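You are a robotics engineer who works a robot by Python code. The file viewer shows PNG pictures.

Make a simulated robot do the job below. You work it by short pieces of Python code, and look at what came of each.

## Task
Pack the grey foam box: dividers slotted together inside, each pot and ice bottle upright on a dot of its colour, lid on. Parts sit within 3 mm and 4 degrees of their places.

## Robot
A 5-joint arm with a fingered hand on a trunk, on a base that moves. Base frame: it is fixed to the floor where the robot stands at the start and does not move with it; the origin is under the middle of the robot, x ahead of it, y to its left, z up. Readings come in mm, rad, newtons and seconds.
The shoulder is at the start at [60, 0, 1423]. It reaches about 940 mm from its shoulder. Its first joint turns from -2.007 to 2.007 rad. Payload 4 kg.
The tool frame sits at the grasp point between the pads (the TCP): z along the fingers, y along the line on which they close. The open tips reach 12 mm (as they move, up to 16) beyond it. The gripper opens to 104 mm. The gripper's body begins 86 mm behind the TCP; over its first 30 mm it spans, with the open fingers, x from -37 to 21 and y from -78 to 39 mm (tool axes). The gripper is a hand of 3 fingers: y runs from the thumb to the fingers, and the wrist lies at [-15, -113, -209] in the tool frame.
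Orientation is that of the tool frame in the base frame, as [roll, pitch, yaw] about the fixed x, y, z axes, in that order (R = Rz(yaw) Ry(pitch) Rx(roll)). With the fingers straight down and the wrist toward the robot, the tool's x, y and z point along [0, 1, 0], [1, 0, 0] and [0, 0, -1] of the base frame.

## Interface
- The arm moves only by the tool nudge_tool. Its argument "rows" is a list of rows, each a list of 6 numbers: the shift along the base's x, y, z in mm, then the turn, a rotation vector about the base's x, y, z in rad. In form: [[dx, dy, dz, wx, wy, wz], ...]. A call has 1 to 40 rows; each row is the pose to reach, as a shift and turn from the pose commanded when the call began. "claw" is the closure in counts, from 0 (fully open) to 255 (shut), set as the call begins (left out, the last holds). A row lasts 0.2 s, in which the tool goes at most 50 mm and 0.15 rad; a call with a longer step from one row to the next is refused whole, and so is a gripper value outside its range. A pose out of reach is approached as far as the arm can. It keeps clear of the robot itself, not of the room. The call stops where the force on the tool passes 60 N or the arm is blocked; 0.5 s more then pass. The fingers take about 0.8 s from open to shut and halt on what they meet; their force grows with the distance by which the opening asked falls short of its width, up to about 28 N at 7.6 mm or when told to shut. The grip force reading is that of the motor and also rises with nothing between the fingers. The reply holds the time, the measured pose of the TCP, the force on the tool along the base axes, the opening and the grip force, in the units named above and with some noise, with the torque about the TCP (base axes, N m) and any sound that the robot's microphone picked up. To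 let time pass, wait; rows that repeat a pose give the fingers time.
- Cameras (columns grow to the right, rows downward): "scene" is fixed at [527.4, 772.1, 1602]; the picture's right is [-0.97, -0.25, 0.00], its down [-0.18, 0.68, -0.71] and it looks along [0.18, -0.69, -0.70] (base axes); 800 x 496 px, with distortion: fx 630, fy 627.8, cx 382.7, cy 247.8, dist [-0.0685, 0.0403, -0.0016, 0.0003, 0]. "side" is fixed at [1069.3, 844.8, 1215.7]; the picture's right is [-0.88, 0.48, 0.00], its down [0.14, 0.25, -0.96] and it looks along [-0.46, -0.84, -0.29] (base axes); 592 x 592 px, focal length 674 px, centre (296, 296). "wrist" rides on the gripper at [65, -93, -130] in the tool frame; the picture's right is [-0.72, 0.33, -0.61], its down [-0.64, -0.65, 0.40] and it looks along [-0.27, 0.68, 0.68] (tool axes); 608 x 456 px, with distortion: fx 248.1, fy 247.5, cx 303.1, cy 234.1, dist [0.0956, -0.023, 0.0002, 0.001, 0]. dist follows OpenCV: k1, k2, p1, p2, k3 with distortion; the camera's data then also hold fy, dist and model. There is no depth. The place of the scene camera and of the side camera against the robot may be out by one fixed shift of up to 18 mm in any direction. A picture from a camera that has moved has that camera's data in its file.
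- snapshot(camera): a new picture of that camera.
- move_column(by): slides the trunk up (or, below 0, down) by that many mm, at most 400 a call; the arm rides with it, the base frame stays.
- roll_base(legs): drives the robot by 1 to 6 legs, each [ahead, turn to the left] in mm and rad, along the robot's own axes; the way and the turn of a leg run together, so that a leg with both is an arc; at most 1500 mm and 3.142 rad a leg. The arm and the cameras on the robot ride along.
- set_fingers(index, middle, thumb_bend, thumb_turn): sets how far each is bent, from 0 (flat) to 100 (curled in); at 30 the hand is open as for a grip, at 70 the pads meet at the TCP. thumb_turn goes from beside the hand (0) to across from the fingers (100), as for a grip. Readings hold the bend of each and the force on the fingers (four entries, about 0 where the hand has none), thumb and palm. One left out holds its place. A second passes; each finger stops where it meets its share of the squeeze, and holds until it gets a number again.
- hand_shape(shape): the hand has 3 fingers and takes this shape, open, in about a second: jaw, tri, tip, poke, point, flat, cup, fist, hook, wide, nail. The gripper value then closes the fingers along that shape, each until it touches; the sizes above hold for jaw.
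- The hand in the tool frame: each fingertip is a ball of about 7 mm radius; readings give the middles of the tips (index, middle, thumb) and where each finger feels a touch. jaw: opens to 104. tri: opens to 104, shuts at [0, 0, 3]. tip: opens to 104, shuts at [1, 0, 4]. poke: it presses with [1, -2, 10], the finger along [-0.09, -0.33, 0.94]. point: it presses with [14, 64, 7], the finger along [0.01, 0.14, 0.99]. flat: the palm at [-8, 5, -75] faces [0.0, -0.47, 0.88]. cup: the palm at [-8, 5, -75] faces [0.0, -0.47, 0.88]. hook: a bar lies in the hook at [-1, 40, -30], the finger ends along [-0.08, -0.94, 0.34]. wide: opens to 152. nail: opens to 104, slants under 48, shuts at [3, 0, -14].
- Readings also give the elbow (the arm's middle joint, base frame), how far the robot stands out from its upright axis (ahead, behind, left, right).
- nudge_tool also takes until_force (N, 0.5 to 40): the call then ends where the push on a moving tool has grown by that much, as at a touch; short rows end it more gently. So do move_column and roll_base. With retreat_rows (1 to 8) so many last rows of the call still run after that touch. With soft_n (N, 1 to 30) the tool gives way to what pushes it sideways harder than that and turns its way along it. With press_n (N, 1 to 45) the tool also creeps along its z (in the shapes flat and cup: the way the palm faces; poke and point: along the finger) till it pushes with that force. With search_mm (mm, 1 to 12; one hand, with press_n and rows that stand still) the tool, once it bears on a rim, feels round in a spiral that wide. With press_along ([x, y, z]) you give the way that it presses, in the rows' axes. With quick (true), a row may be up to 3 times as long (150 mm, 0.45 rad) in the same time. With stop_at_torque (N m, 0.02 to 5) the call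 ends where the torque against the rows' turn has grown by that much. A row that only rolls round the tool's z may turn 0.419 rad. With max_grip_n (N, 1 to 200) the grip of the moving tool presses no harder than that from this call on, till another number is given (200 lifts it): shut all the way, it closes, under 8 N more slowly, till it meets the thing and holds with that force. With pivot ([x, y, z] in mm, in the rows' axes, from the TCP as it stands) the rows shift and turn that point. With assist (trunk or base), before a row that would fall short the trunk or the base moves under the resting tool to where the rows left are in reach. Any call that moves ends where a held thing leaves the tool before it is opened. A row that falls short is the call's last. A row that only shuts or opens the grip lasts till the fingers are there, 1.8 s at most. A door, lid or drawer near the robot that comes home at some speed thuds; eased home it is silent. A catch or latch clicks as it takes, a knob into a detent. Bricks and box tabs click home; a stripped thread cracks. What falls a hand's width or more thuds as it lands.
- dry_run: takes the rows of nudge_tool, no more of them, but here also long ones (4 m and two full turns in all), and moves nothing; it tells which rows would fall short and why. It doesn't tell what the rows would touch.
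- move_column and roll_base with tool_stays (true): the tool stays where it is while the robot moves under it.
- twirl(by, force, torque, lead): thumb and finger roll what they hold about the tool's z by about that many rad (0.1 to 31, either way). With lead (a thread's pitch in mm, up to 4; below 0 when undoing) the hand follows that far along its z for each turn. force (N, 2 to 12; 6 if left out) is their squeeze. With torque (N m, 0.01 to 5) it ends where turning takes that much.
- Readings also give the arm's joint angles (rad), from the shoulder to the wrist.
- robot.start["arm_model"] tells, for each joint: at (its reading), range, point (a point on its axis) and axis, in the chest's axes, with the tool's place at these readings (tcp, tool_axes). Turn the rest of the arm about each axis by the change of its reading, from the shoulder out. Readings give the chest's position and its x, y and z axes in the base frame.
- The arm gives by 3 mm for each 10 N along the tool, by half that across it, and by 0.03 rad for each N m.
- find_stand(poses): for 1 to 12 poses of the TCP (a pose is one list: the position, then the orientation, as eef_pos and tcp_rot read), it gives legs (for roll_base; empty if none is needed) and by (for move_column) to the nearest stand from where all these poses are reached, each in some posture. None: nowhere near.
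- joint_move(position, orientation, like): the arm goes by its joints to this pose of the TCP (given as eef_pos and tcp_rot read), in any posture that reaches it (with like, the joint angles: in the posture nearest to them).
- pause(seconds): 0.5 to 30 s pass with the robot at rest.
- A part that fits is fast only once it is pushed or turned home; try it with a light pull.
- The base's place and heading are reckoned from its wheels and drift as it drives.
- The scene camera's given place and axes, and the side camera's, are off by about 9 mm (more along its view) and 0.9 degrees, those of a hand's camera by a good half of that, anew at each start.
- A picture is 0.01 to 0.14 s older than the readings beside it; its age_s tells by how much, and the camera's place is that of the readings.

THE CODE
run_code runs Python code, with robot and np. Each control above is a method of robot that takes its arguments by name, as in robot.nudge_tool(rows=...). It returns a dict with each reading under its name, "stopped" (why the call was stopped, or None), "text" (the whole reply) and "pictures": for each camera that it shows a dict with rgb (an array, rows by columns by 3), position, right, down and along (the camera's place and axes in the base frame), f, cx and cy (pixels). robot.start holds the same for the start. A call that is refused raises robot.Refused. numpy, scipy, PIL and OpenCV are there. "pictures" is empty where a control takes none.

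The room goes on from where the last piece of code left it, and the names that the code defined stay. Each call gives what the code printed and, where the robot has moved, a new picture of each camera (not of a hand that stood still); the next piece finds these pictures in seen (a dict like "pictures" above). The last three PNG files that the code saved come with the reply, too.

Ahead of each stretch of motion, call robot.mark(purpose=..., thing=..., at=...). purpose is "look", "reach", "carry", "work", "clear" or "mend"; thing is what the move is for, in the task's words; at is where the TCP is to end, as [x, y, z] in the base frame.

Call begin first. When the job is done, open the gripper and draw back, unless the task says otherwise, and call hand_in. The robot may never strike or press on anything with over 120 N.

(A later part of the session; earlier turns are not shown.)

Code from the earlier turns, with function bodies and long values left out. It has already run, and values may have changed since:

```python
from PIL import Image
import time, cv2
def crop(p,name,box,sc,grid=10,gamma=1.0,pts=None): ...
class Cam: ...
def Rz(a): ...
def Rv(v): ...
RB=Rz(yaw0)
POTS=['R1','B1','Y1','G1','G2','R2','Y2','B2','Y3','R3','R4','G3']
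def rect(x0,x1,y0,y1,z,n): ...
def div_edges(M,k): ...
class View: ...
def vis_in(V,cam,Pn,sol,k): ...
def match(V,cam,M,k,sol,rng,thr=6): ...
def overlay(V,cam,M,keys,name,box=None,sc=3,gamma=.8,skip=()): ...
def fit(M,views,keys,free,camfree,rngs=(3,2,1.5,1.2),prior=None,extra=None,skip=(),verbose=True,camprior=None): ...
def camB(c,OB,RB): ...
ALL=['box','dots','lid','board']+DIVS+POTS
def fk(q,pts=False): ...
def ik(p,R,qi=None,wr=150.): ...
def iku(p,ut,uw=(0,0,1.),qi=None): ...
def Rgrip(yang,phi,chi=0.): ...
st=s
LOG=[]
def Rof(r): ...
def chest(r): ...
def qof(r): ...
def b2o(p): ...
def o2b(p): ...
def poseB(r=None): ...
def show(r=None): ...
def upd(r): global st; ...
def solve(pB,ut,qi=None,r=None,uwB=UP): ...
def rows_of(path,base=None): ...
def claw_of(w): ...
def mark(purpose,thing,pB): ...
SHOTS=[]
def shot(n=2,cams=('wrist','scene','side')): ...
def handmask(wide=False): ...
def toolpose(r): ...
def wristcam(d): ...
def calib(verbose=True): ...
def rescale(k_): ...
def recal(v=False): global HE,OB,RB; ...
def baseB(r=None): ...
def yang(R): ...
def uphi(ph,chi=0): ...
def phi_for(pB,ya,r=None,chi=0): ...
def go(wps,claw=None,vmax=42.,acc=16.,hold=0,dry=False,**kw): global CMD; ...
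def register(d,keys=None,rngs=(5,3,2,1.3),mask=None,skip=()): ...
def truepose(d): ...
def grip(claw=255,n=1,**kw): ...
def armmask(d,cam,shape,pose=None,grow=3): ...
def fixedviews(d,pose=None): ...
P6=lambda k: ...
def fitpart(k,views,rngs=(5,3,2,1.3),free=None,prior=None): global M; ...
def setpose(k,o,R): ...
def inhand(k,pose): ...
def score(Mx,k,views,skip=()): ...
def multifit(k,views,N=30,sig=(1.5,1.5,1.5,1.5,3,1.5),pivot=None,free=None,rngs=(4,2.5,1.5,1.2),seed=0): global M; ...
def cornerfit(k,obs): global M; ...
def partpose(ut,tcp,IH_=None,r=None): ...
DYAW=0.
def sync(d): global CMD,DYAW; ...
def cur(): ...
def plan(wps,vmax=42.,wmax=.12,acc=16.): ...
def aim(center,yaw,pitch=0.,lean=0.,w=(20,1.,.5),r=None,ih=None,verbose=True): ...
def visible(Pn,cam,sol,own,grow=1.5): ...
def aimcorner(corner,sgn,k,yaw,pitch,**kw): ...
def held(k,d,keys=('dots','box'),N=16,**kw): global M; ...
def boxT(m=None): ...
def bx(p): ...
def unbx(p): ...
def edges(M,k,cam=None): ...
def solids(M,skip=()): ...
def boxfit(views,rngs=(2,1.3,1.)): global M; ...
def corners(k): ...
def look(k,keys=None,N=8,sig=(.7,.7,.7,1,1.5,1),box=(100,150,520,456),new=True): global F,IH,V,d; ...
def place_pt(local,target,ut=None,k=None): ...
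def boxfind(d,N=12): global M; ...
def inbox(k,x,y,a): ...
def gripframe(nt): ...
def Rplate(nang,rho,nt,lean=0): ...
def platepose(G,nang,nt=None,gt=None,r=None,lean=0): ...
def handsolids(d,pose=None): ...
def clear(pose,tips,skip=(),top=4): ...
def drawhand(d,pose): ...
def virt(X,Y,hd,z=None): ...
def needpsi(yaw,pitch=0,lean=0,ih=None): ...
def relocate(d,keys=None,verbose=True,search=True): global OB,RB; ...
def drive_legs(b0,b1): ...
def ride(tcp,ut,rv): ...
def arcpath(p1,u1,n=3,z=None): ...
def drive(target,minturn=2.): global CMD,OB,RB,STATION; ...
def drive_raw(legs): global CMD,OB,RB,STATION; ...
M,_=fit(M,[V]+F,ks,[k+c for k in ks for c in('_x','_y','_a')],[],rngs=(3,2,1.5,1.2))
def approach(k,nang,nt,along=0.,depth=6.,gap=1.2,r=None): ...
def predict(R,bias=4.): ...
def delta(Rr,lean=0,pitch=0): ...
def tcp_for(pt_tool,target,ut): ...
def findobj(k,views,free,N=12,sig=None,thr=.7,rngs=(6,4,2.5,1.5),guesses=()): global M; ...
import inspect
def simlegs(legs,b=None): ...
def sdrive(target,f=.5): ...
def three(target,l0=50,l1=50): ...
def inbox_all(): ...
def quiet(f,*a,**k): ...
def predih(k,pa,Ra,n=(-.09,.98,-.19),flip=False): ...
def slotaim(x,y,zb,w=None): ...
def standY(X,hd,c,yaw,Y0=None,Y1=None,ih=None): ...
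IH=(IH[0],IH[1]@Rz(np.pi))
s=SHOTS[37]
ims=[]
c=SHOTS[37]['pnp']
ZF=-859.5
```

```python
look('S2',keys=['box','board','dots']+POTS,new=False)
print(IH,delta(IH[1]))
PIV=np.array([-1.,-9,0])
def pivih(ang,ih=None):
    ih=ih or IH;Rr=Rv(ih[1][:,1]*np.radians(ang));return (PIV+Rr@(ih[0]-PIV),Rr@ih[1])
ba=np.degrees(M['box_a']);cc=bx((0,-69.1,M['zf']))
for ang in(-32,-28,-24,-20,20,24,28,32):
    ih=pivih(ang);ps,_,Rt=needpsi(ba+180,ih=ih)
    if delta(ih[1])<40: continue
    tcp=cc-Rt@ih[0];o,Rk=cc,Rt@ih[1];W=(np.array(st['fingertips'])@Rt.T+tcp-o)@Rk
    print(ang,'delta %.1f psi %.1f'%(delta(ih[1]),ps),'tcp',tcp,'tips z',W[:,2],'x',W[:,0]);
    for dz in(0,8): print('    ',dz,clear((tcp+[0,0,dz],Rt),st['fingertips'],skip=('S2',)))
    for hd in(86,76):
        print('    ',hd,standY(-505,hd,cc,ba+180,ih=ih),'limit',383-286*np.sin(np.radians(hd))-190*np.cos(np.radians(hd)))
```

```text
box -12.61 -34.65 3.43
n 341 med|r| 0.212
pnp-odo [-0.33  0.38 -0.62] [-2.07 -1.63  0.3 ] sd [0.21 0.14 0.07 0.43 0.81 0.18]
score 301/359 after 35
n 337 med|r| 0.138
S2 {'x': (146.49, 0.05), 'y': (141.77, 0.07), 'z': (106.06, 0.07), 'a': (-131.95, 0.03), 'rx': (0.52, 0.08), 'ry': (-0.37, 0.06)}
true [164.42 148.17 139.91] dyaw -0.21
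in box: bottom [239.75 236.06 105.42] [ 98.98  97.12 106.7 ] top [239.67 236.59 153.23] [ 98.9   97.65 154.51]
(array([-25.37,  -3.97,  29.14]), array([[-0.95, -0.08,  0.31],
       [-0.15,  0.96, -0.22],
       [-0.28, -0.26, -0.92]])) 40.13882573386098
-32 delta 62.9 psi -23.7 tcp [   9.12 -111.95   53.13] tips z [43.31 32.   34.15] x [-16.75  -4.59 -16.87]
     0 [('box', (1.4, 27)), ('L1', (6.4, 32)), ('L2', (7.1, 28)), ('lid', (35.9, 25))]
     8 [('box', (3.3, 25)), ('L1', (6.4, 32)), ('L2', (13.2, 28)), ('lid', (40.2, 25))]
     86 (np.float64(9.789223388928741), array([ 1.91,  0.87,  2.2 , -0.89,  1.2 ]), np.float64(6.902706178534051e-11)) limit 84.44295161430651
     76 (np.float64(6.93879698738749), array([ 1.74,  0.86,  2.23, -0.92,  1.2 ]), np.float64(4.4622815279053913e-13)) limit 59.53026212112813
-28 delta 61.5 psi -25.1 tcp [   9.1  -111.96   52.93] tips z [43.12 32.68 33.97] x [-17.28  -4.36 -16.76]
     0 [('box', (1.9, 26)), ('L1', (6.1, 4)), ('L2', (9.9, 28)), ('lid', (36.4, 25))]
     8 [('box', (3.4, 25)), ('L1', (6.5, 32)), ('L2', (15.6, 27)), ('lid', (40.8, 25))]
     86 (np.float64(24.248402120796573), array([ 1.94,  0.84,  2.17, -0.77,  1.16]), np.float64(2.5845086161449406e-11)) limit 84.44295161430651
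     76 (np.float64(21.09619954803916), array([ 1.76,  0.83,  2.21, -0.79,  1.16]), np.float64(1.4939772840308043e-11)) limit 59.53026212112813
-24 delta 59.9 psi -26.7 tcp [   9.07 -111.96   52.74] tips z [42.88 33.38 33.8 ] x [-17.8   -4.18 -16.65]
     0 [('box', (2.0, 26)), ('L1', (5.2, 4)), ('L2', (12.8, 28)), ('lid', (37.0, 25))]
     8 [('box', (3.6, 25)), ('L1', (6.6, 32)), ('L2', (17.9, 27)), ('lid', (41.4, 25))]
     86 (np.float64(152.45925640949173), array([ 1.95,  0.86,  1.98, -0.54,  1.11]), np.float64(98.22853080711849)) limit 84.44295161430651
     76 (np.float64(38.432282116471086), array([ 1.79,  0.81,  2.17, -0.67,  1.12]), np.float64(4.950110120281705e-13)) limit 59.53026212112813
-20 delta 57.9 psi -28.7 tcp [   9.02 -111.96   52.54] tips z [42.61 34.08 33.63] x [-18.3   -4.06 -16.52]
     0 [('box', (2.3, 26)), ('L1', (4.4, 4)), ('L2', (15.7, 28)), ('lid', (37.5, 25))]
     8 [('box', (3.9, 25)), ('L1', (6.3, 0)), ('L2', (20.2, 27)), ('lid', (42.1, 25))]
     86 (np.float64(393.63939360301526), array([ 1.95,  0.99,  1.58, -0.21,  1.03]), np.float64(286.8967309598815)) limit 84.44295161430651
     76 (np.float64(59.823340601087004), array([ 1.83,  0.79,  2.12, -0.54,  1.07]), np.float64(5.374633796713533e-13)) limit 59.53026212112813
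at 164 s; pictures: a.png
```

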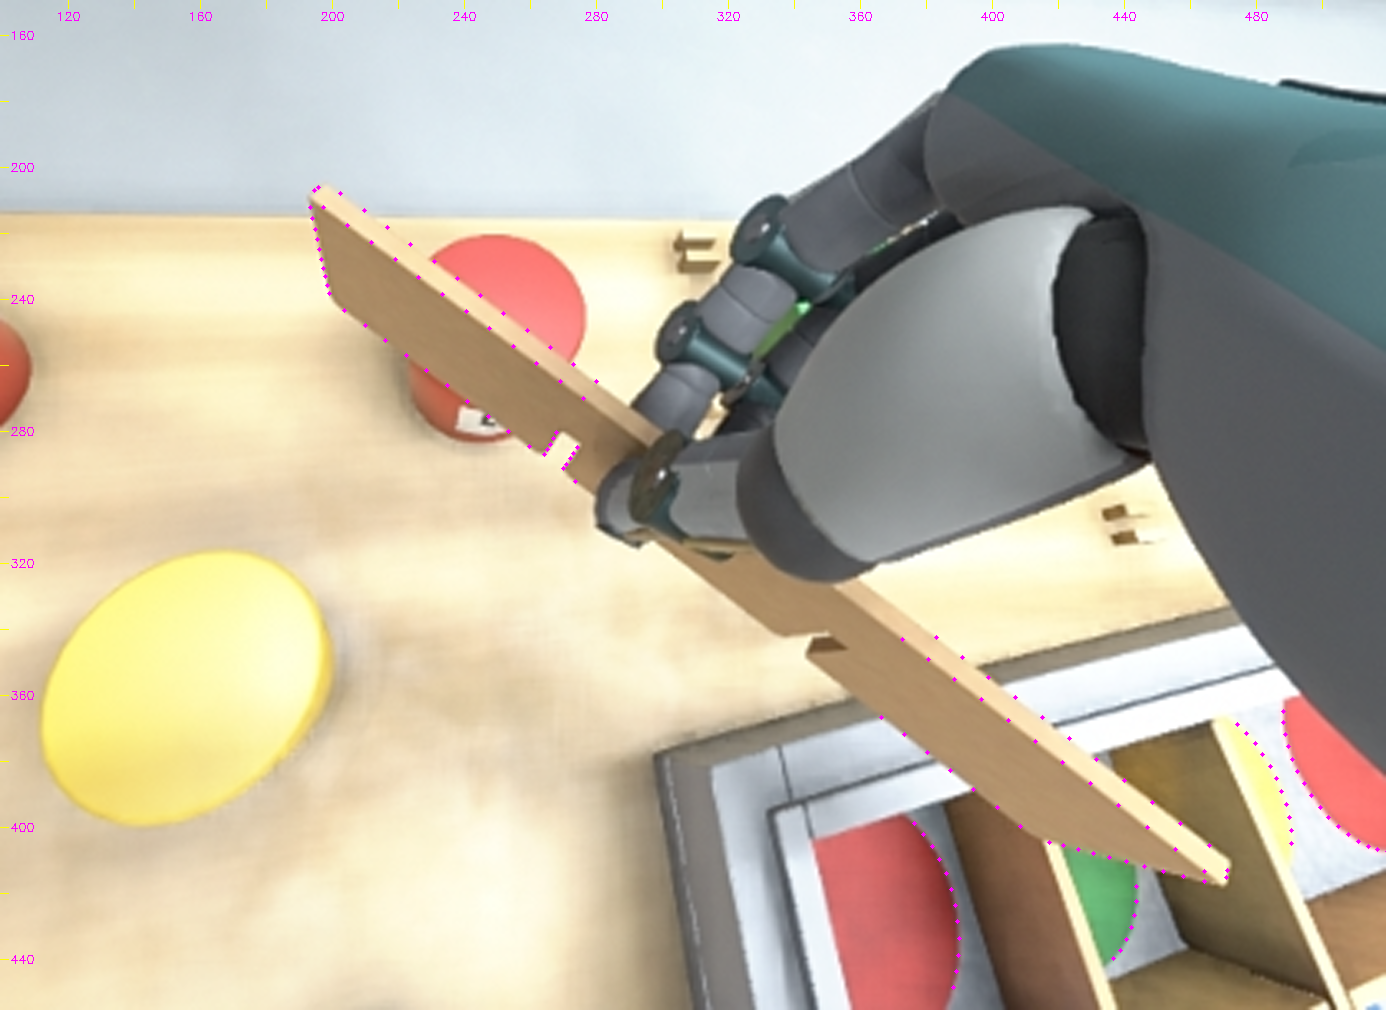

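```python
mark('mend','short divider',(130,-150,140))
r=drive_raw([[-36,np.radians(-18.5)]])
d=shot()
p,R=poseB();setpose('S2',p+R@IH[0],R@IH[1])
V=relocate(d,['dots','box','lid']+POTS);sync(d)
look('S2',keys=['box','board','dots','lid']+POTS,new=False)
print(IH,delta(IH[1]))
for ang in(-20,-23,-26):
    print(ang,end=' ');aim(cc,ba+180,ih=pivih(ang))
overlay(V,V.cam,M,ALL,'a.png',None,2.4)
```

```text
legs [(-36, np.float64(-18.5))]
t 165.6 stop: None | B [149.57 -89.55 139.76] yang -50.30 up_t [ 0.3  -0.22 -0.93] F [0.4, 0.3, 0.2] open 0.7 gf 24.4 ff [14.5, 9.8, 0.1, 0.0, 24.3, 0.0]
odo base [-514.85   50.23] 75.78144251268307 expected -514.8213523683011 51.02271032561845 74.45964047067095
relocate score 0.74 n 477 tries 1 shift [ 1.15  7.28 -0.44] rot [-0.15  0.03  0.68] base [-515.83   50.44] hd 75.1
true [146.99 -96.73 139.31] dyaw -0.54
box -12.74 -34.69 3.43
n 474 med|r| 0.258
pnp-odo [-0.11  0.32 -0.37] [-2.14  0.25  0.38] sd [0.13 0.14 0.09 0.5  0.46 0.22]
score 286/371 after 35
n 348 med|r| 0.192
S2 {'x': (127.89, 0.06), 'y': (-97.42, 0.07), 'z': (105.75, 0.07), 'a': (-149.74, 0.03), 'rx': (0.62, 0.09), 'ry': (-0.23, 0.06)}
true [146.86 -96.74 139.51] dyaw -0.45
in box: bottom [224.87 -26.39 105.35] [  48.37 -115.68  106.15] top [224.8  -25.84 153.16] [  48.31 -115.13  153.96]
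(array([-25.33,  -3.92,  29.05]), array([[-0.95, -0.08,  0.31],
       [-0.15,  0.96, -0.22],
       [-0.28, -0.26, -0.93]])) 39.905837874009336
-20 aim tcp [   9.03 -112.52   52.27] lean,pitch [-0.96  0.14] yaw err 0.00 q [ 1.79  0.8   2.1  -0.52  1.09] e 0.00
-23 aim tcp [   9.16 -111.57   52.6 ] lean,pitch [ 0.6  -0.09] yaw err -0.00 q [ 1.79  0.81  2.12 -0.61  1.09] e 0.00
-26 aim tcp [   9.29 -110.58   52.91] lean,pitch [ 2.21 -0.36] yaw err -0.00 q [ 1.79  0.83  2.14 -0.71  1.09] e 0.00
at 166 s; pictures: scene, wrist, side, a.png
```

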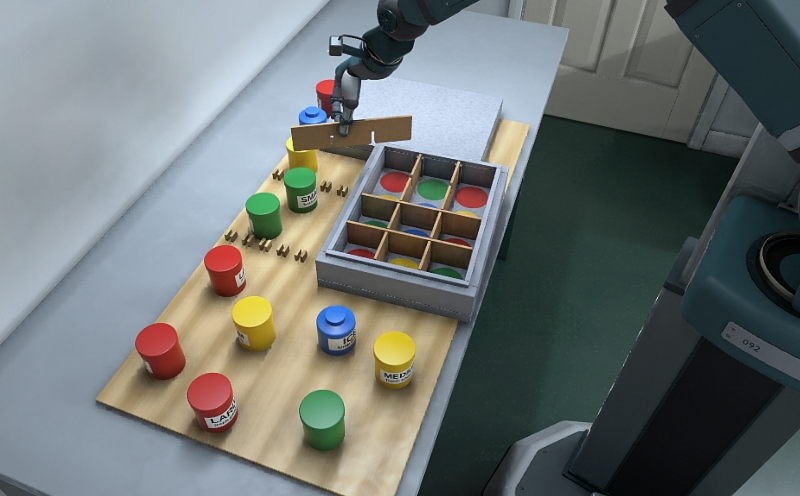

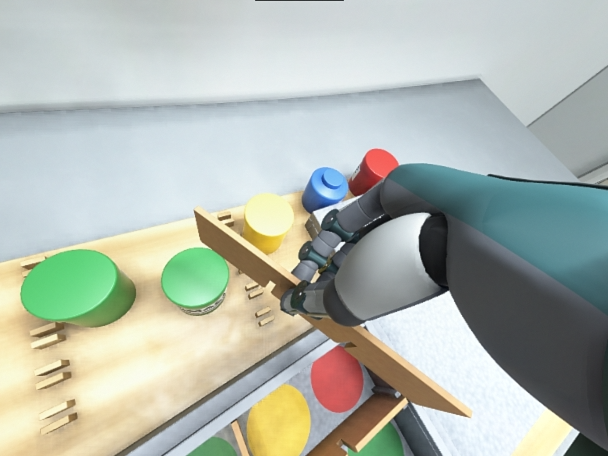

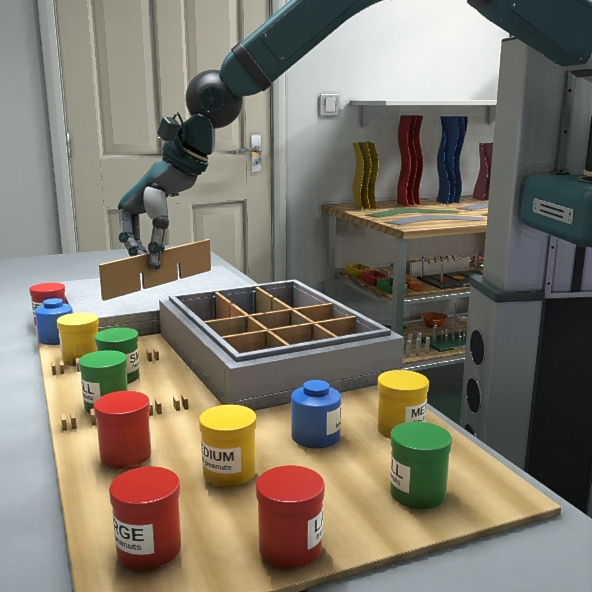

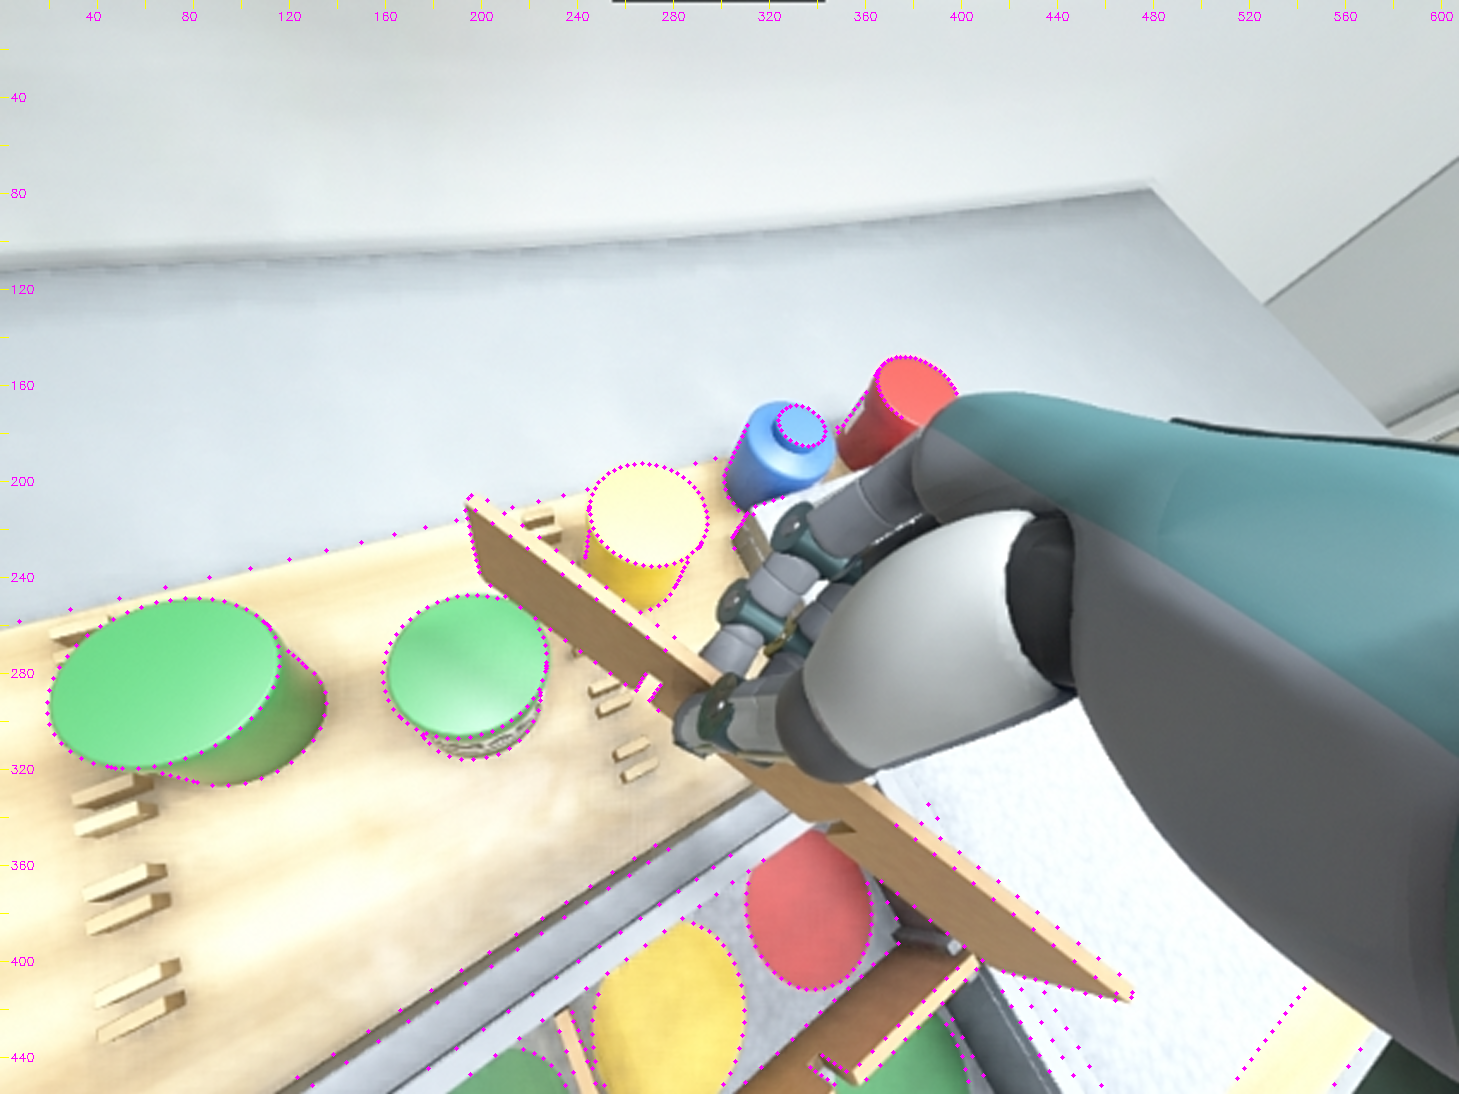

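```python
ANG=-23.5
iht=pivih(ANG);utp=iht[1][:,2];cen=np.array([100,-220,M['lid_h']])
tcp=cen+[15,0,35]
for i in range(4):
    a_,b_,q_,e_=solve(tcp,utp,qof(st));Rb=Rz(DYAW)@RB.T@b_;tcp=cen-Rb@iht[0]
print(tcp,q_,e_,'plate yaw',np.degrees(np.arctan2(*(Rb@iht[1])[1::-1,0])),clear((tcp,Rb),st['fingertips'],skip=('S2',)))
cl=np.array([M['LS']/2,0,0]);C=tcp+Rb@(iht[0]+iht[1]@cl);print('corner',C,'other',tcp+Rb@(iht[0]-iht[1]@cl))
pts=[]
for a in np.linspace(0,ANG,5):
    ih=pivih(a);t=C-Rb@(ih[0]+ih[1]@cl)
    for i in range(2):
        a_,b_,q_,e_=solve(t,utp,qof(st));t=C-Rz(DYAW)@RB.T@b_@(ih[0]+ih[1]@cl)
    pts.append(t);print(round(a),t,q_)
p,R=cur()
wp=[(np.r_[pts[0][:2]+[5,25],158],utp),(pts[0]+[0,0,22],utp),(pts[0]+[0,0,4],utp)]
path,rows=go(wp,dry=True,vmax=30,acc=8)
for a_,b_,q_ in path:
    pp=o2b(a_);Rr=RB.T@b_;print(pp.round(),(pp+Rr@(IH[0]+IH[1]@cl)).round(),(pp+Rr@(IH[0]-IH[1]@cl)).round())
```

```text
[ 116.77 -229.9    73.64] [ 1.87  0.97  1.57 -0.23  1.11] 4.993699677904314e-13 plate yaw 178.12832461126928 [('lid', (23.5, 20)), ('box', (26.1, 32)), ('board', (62.3, 20)), ('L1', (72.2, 43))]
corner [   1.15 -216.77   38.85] other [ 198.85 -223.23   38.85]
0 [  93.   -230.92  115.84] [ 1.89  0.84  1.69 -0.22  1.11]
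-6 [ 100.56 -230.69  106.25] [ 1.88  0.87  1.66 -0.22  1.11]
-12 [ 107.08 -230.42   95.95] [ 1.88  0.91  1.63 -0.22  1.11]
-18 [ 112.5  -230.15   85.04] [ 1.87  0.94  1.6  -0.23  1.11]
-24 [ 116.77 -229.9    73.64] [ 1.87  0.97  1.57 -0.23  1.11]
[146. -98. 140.] [  41. -148.  106.] [213. -50. 107.]
[ 143. -102.  142.] [  38. -147.  105.] [213. -56. 111.]
[ 139. -109.  145.] [  33. -147.  103.] [213. -67. 117.]
[ 134. -120.  148.] [  26. -147.  100.] [212. -83. 126.]
[ 126. -133.  152.] [  21. -150.   96.] [ 209. -104.  135.]
[ 119. -150.  155.] [  17. -156.   91.] [ 204. -127.  145.]
[ 109. -171.  157.] [  12. -169.   85.] [ 197. -155.  154.]
[ 100. -198.  158.] [   7. -189.   81.] [ 189. -188.  160.]
[  95. -221.  151.] [   3. -209.   74.] [ 184. -215.  153.]
[  93. -231.  136.] [   1. -217.   59.] [ 182. -226.  138.]
[  93. -231.  124.] [   1. -217.   47.] [ 182. -226.  126.]
[  93. -231.  120.] [   1. -217.   43.] [ 182. -226.  122.]
at 166 s; pictures: none, as the robot has not moved
```

```python
mark('mend','short divider',pts[-1])
r=go(wp,vmax=30,acc=8)
r=go([(t,utp) for t in pts],vmax=5,acc=3,until_force=10)
print(r['fingertips'],r['touch'],r['finger forces'])
IH_before=IH;IH=iht
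look('S2',keys=['box','dots','lid']+POTS,sig=(2,1,2,2,2,2))
print(IH,delta(IH[1]));aim(cc,ba+180)
overlay(V,V.cam,M,ALL,'a.png',None,2.4)
```

```text
t 168.2 stop: None | B [  93.42 -229.82  119.81] yang -79.51 up_t [ 0.66 -0.15 -0.74] F [-0.6, -0.7, 0.9] open 0.7 gf 24.4 ff [14.5, 9.9, 0.0, 0.0, 24.4, 0.1]
   err [ 0.42  1.09 -0.03] [ 7.55 -0.85 -4.85]
t 171.3 stop: None | B [ 115.49 -231.6    76.13] yang -78.44 up_t [ 0.66 -0.15 -0.74] F [0.1, 0.3, 3.2] open 1.0 gf 27.2 ff [12.3, 13.5, 0.1, 0.0, 29.6, 0.0]
   err [-1.28 -1.69  2.49] [ 6.04 -0.81 -6.23]
[[5.8, -3.2, -2.3], [-10.0, -3.5, -5.8], [0.2, -15.9, 4.4]] [[9.6, -6.4, 1.7], [-6.4, -8.5, 0.8], [-1.3, -11.0, 2.5]] [12.3, 13.5, 0.1, 0.0, 29.6, 0.0]
box -12.73 -34.73 3.42
n 335 med|r| 0.283
pnp-odo [ 1.52  1.98 -2.23] [-5.23  2.28 -4.36] sd [0.19 0.09 0.21 0.42 1.06 0.25]
score 222/286 after 33
n 265 med|r| 0.243
S2 {'x': (98.96, 0.06), 'y': (-221.04, 0.11), 'z': (39.5, 0.1), 'a': (177.61, 0.04), 'rx': (-0.2, 0.16), 'ry': (0.41, 0.08)}
true [ 116.38 -230.62   74.13] dyaw -0.54
in box: bottom [ 198.77 -202.67   40.21] [   2.   -182.6    38.79] top [ 198.41 -202.81   88.03] [   1.64 -182.73   86.6 ]
(array([-35.38,  -7.56,  16.89]), array([[-0.75, -0.08,  0.65],
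       [-0.23,  0.96, -0.15],
       [-0.61, -0.26, -0.74]])) 59.62313446640434
aim tcp [  10.11 -110.73   52.38] lean,pitch [ 0.85 -0.13] yaw err -0.00 q [ 1.79  0.82  2.11 -0.61  1.08] e 0.00
at 171 s; pictures: scene, wrist, side, a.png
```

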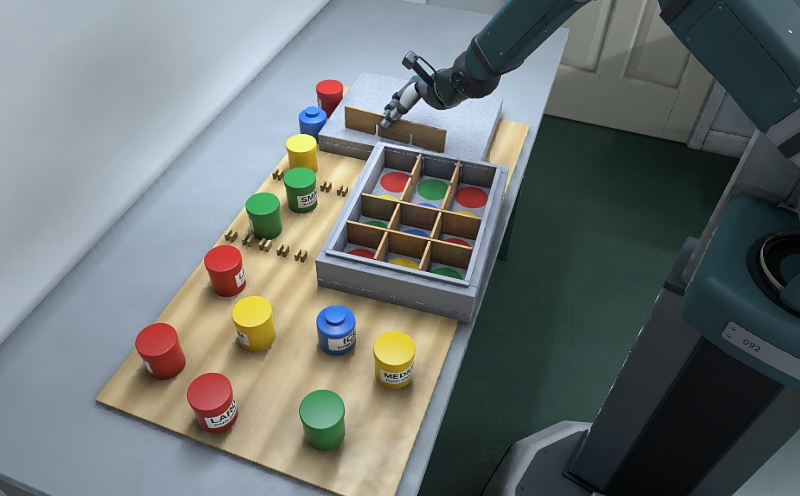

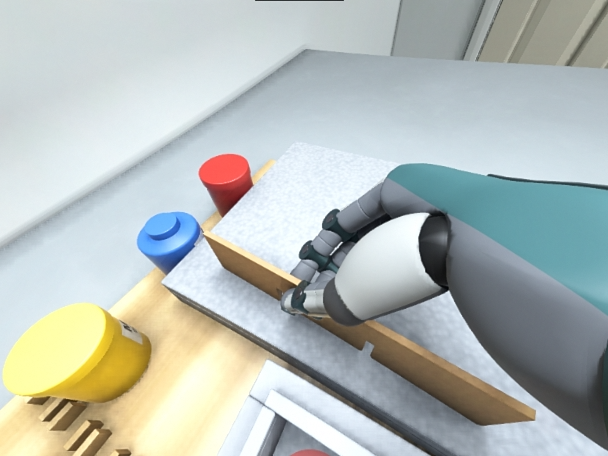

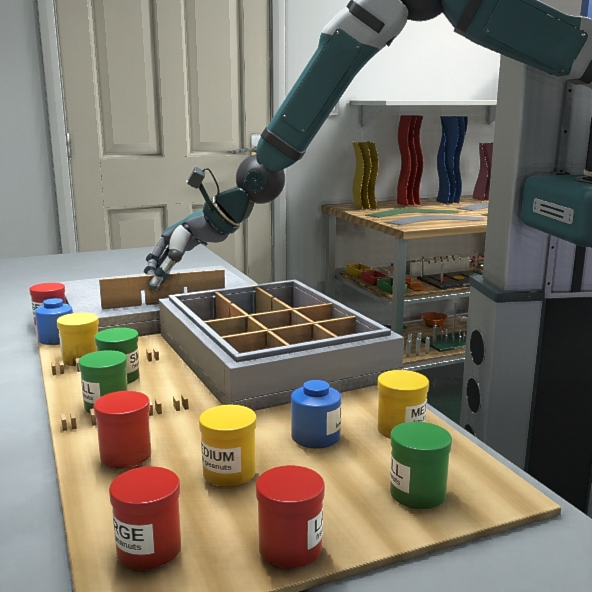

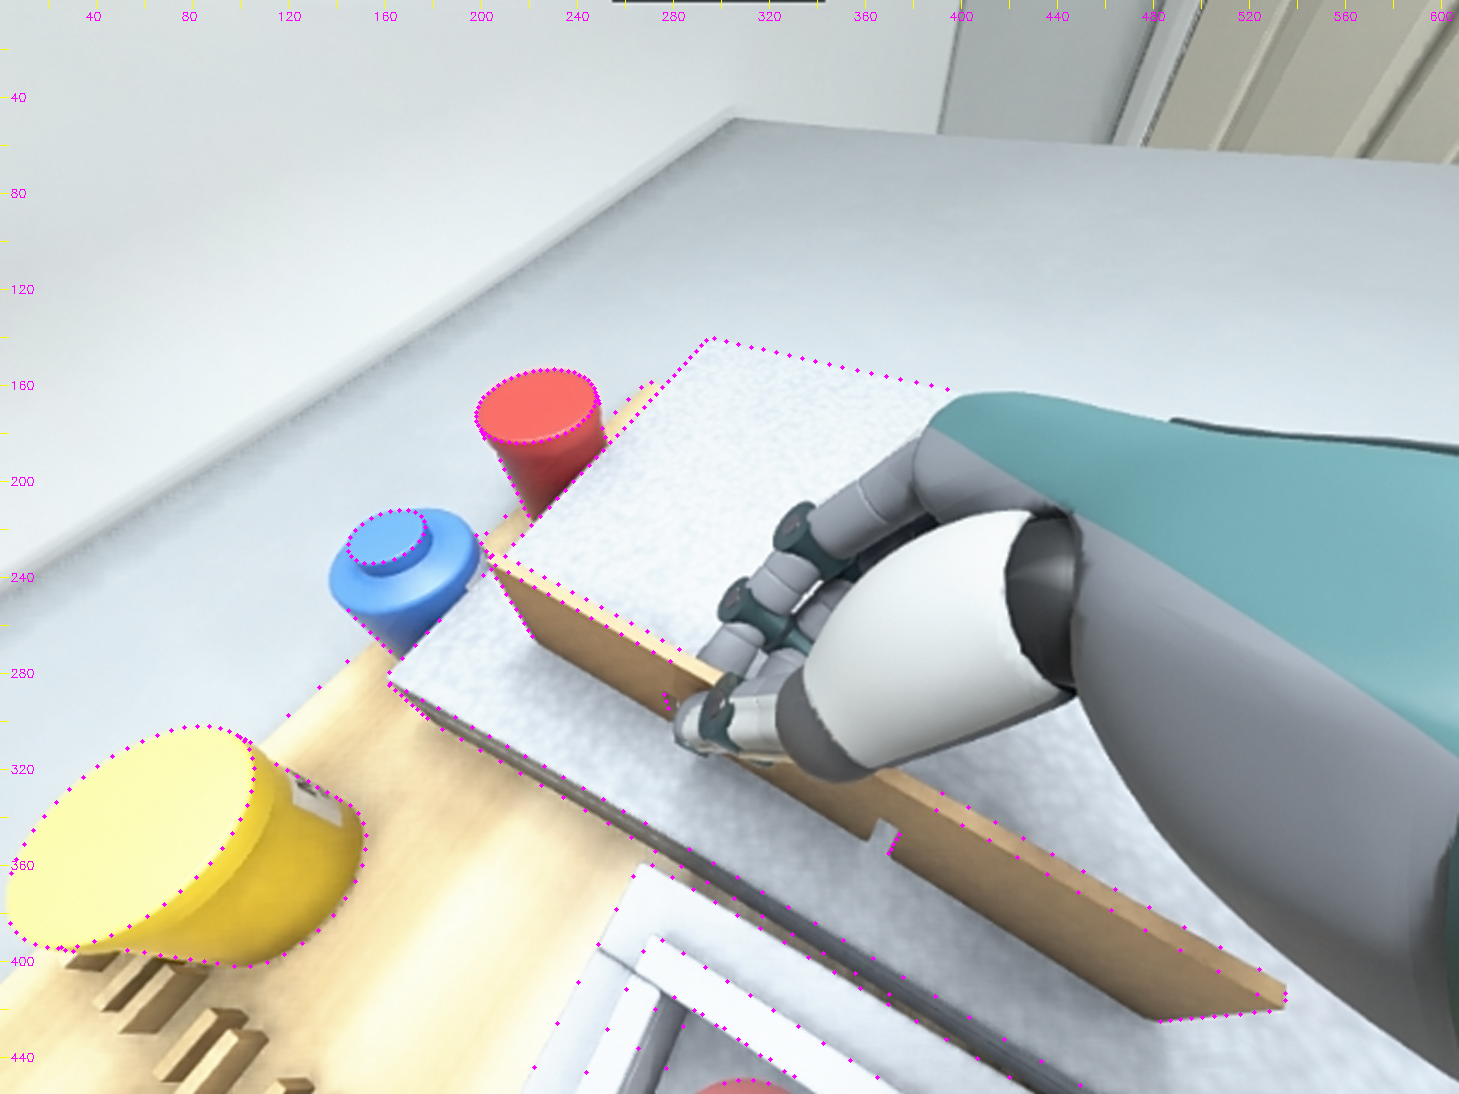

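```python
WW=(6,1,.6);cx,cy=-0.15,-69.1
t1,u1=slotaim(cx,cy,79)
p,R=cur()
mark('carry','short divider',t1)
r=go([(p+[-2,1,30],None),(p+[-22,24,54],u1),(t1+[10,-12,10],u1),(t1,u1)],vmax=24,acc=6,hold=1)
print(r['fingertips'],r['finger forces'])
look('S2',keys=['dots','box','ribs','L1','L2','S3','S1']+POTS,sig=(1,1,1,1.5,2,2))
print(IH,delta(IH[1]));slotaim(cx,cy,46)
overlay(V,V.cam,M,['S2','S1','S3','L1','L2','box'],'a.png',(140,160,600,456),3.3)
```

```text
aim tcp [   9.81 -111.17  113.59] lean,pitch [ 0.86 -0.19] yaw err -0.01 q [ 1.79  0.64  2.17 -0.49  1.08] e 0.00
t 174.3 stop: None | B [  10.62 -109.68  113.61] yang -72.82 up_t [ 0.65 -0.13 -0.75] F [0.2, -0.7, -0.2] open 1.1 gf 27.0 ff [13.9, 13.3, 0.0, 0.1, 27.4, 0.0]
   err [0.81 1.49 0.02] [ 3.39 -4.7  -6.53]
[[6.2, -4.3, -4.9], [-11.0, -4.2, -6.4], [-0.7, -16.5, 4.7]] [13.9, 13.3, 0.0, 0.1, 27.4, 0.0]
box -12.73 -34.68 3.43
n 699 med|r| 0.204
pnp-odo [ 0.07  0.18 -0.07] [-3.09  0.71  0.64] sd [0.09 0.1  0.07 0.38 0.37 0.19]
score 290/365 after 35
n 342 med|r| 0.188
S2 {'x': (-1.0, 0.07), 'y': (-103.21, 0.06), 'z': (76.62, 0.08), 'a': (-173.77, 0.03), 'rx': (2.17, 0.09), 'ry': (9.69, 0.06)}
true [  10.63 -109.93  113.7 ] dyaw -0.38
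in box: bottom [104.95 -63.7   93.25] [-89.73 -74.53  59.99] top [ 96.82 -62.31 140.35] [-97.86 -73.14 107.09]
(array([-31.86,  -4.92,  22.71]), array([[-0.86, -0.03,  0.52],
       [-0.16,  0.97, -0.2 ],
       [-0.49, -0.25, -0.83]])) 51.90974466531961
aim tcp [   8.51 -113.05   79.64] lean,pitch [-5.58  1.06] yaw err 0.04 q [ 1.79  0.7   2.05 -0.24  1.13] e 0.00
at 174 s; pictures: scene, wrist, side, a.png
```

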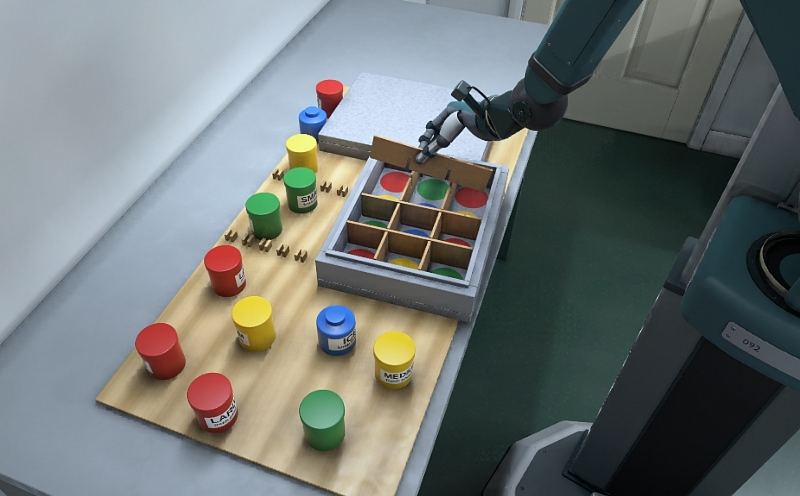

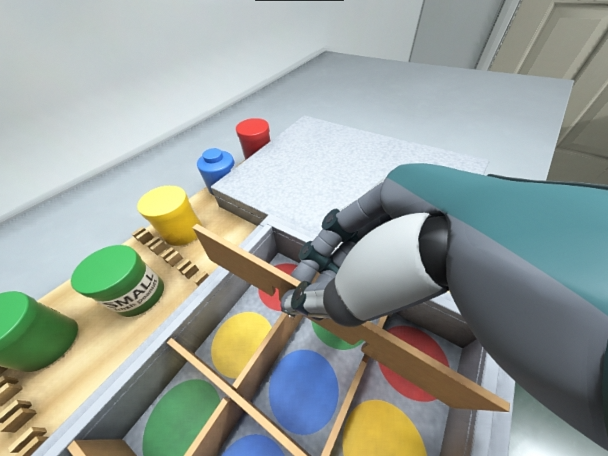

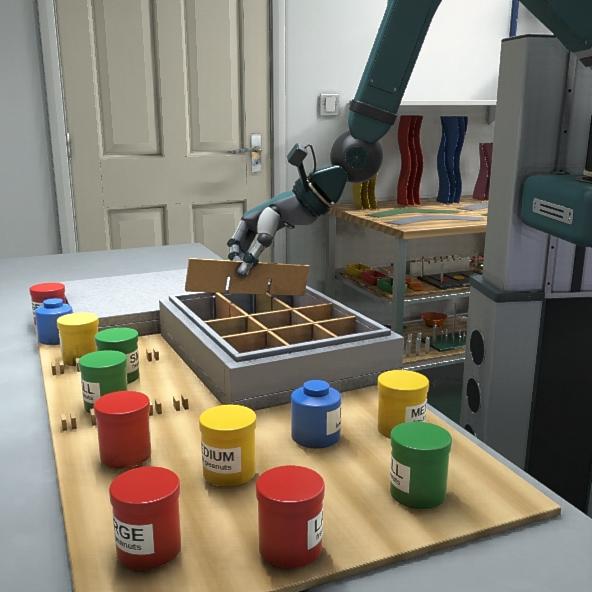

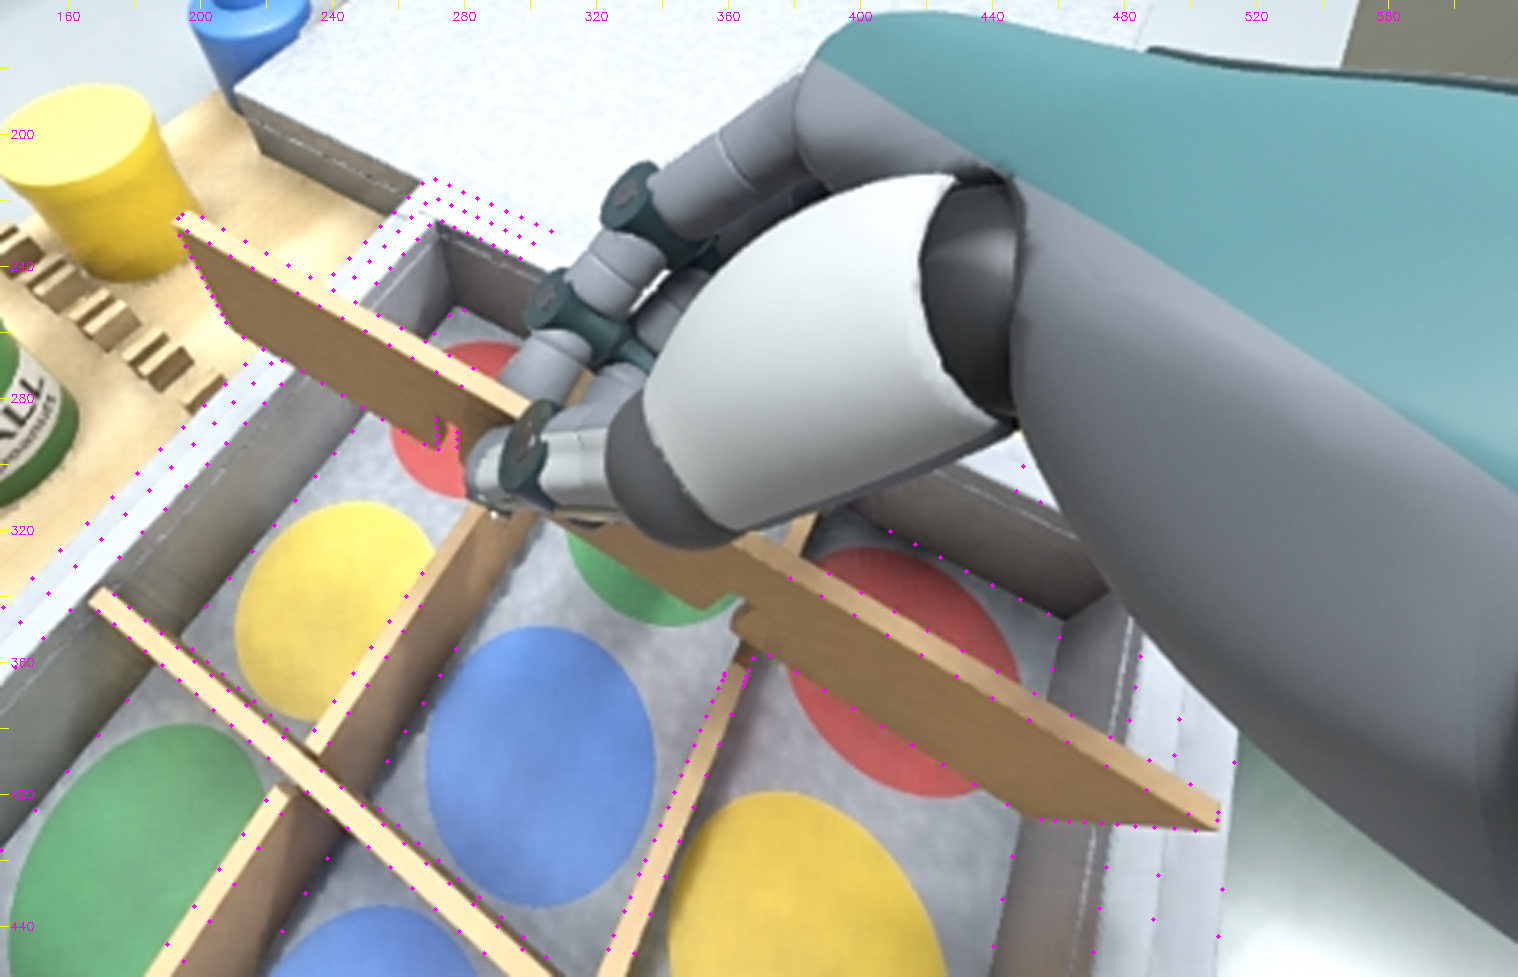

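```python
print(clear(truepose(d),st['fingertips'],skip=('S2',)))
for w in((6,1,.6),(6,.7,.6)):
  for zb in(46,32,26,17.8):
    t,u=slotaim(cx,cy,zb,w=w);a_,b_,q_,e_=solve(t,u,qof(st));print('     ',zb,clear((t,Rz(DYAW)@RB.T@b_),st['fingertips'],skip=('S2',),top=3))
```

```text
[('L1', (40.2, 32)), ('box', (49.4, 22)), ('L2', (51.5, 20)), ('S3', (64.3, 32))]
aim tcp [   8.51 -113.05   79.64] lean,pitch [-5.58  1.06] yaw err 0.04 q [ 1.79  0.7   2.05 -0.24  1.13] e 0.00
      46 [('L1', (13.5, 32)), ('box', (13.6, 25)), ('L2', (28.5, 25))]
aim tcp [   8.51 -113.05   65.64] lean,pitch [-5.57  1.06] yaw err 0.04 q [ 1.79  0.73  2.04 -0.26  1.13] e 0.00
      32 [('box', (3.3, 25)), ('L1', (7.8, 32)), ('L2', (21.3, 26))]
aim tcp [   8.56 -112.68   59.63] lean,pitch [-5.6   1.07] yaw err 0.04 q [ 1.79  0.75  2.04 -0.28  1.13] e 0.00
      26 [('box', (2.1, 25)), ('L1', (5.4, 4)), ('L2', (18.2, 27))]
aim tcp [   8.66 -111.96   51.42] lean,pitch [-5.66  1.07] yaw err 0.04 q [ 1.79  0.77  2.03 -0.29  1.13] e 0.00
      17.8 [('box', (0.7, 27)), ('L1', (4.2, 4)), ('L2', (14.1, 28))]
aim tcp [   8.32 -113.     80.  ] lean,pitch [-5.08  2.  ] yaw err 0.04 q [ 1.79  0.7   2.07 -0.27  1.13] e 0.00
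      46 [('L1', (13.7, 32)), ('box', (14.1, 25)), ('L2', (28.5, 25))]
aim tcp [   8.32 -113.     66.  ] lean,pitch [-5.08  2.  ] yaw err 0.04 q [ 1.79  0.74  2.05 -0.3   1.13] e 0.00
      32 [('box', (3.7, 25)), ('L1', (8.0, 32)), ('L2', (21.0, 26))]
aim tcp [   8.43 -112.66   60.  ] lean,pitch [-5.11  2.  ] yaw err 0.04 q [ 1.79  0.75  2.05 -0.31  1.13] e 0.00
      26 [('box', (2.2, 25)), ('L1', (5.9, 4)), ('L2', (17.9, 27))]
aim tcp [   8.66 -112.     51.79] lean,pitch [-5.17  2.01] yaw err 0.04 q [ 1.79  0.77  2.04 -0.32  1.14] e 0.00
      17.8 [('box', (1.0, 26)), ('L1', (4.4, 4)), ('L2', (13.8, 28))]
at 174 s; pictures: none, as the robot has not moved
```

```python
WW=(6,.9,.6)
t1,u1=slotaim(cx,cy,72)
p,R=cur()
wp=[(t1+[1.5,0,4],u1),(t1,u1)]
path,rows=go(wp,dry=True,vmax=12,acc=5)
for a_,b_,q_ in path:
    pp=o2b(a_);Rr=Rz(DYAW)@RB.T@b_;print(unbx(pp+Rr@(IH[0]+IH[1]@cl)).round(1),unbx(pp+Rr@(IH[0]-IH[1]@cl)).round(1))
mark('carry','short divider',t1)
r=go(wp,vmax=12,acc=5,hold=1)
look('S2',keys=['dots','box','ribs','L1','L2','S3','S1']+POTS,sig=(1,1,1,1,1.5,1))
print(IH,delta(IH[1]));slotaim(cx,cy,46)
overlay(V,V.cam,M,['S2','S1','S3','L1','L2','box'],'a.png',(140,160,600,456),3.3)
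```

```text
aim tcp [   8.46 -113.04  105.73] lean,pitch [-5.46  1.29] yaw err 0.04 q [ 1.79  0.63  2.07 -0.19  1.13] e 0.00
[-90.7 -73.7  61.9] [104.6 -64.1  91.9]
[-92.9 -71.6  66.9] [103.6 -65.   88.4]
[-95.8 -68.2  73.6] [101.8 -66.5  82.4]
[-97.1 -67.   73.5] [100.6 -67.   77.9]
[-98.5 -66.8  69.8] [ 99.3 -67.   74.2]
t 175.7 stop: None | B [   8.15 -112.35  105.61] yang -76.66 up_t [ 0.53 -0.29 -0.8 ] F [0.1, -0.1, 0.3] open 1.1 gf 27.3 ff [13.9, 13.5, 0.0, 0.0, 27.4, 0.0]
   err [-0.31  0.69 -0.12] [ 2.75  4.69 -3.1 ]
box -12.73 -34.64 3.43
n 710 med|r| 0.213
pnp-odo [ 0.34  0.03 -0.63] [-1.97  0.84 -1.97] sd [0.1  0.1  0.06 0.39 0.37 0.19]
score 291/379 after 33
n 353 med|r| 0.205
S2 {'x': (-8.8, 0.07), 'y': (-101.09, 0.06), 'z': (71.56, 0.07), 'a': (-176.5, 0.03), 'rx': (-5.46, 0.09), 'ry': (0.89, 0.06)}
true [   8.26 -112.69  105.05] dyaw -0.47
in box: bottom [ 98.84 -66.56  73.09] [-98.93 -66.56  70.03] top [ 98.11 -71.11 120.68] [-99.67 -71.1  117.62]
(array([-31.83,  -4.96,  22.58]), array([[-0.86, -0.03,  0.52],
       [-0.16,  0.97, -0.2 ],
       [-0.49, -0.25, -0.83]])) 52.064566872790635
aim tcp [   8.46 -113.     79.63] lean,pitch [-5.28  1.26] yaw err 0.04 q [ 1.79  0.7   2.06 -0.25  1.13] e 0.00
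at 176 s; pictures: scene, wrist, side, a.png
```

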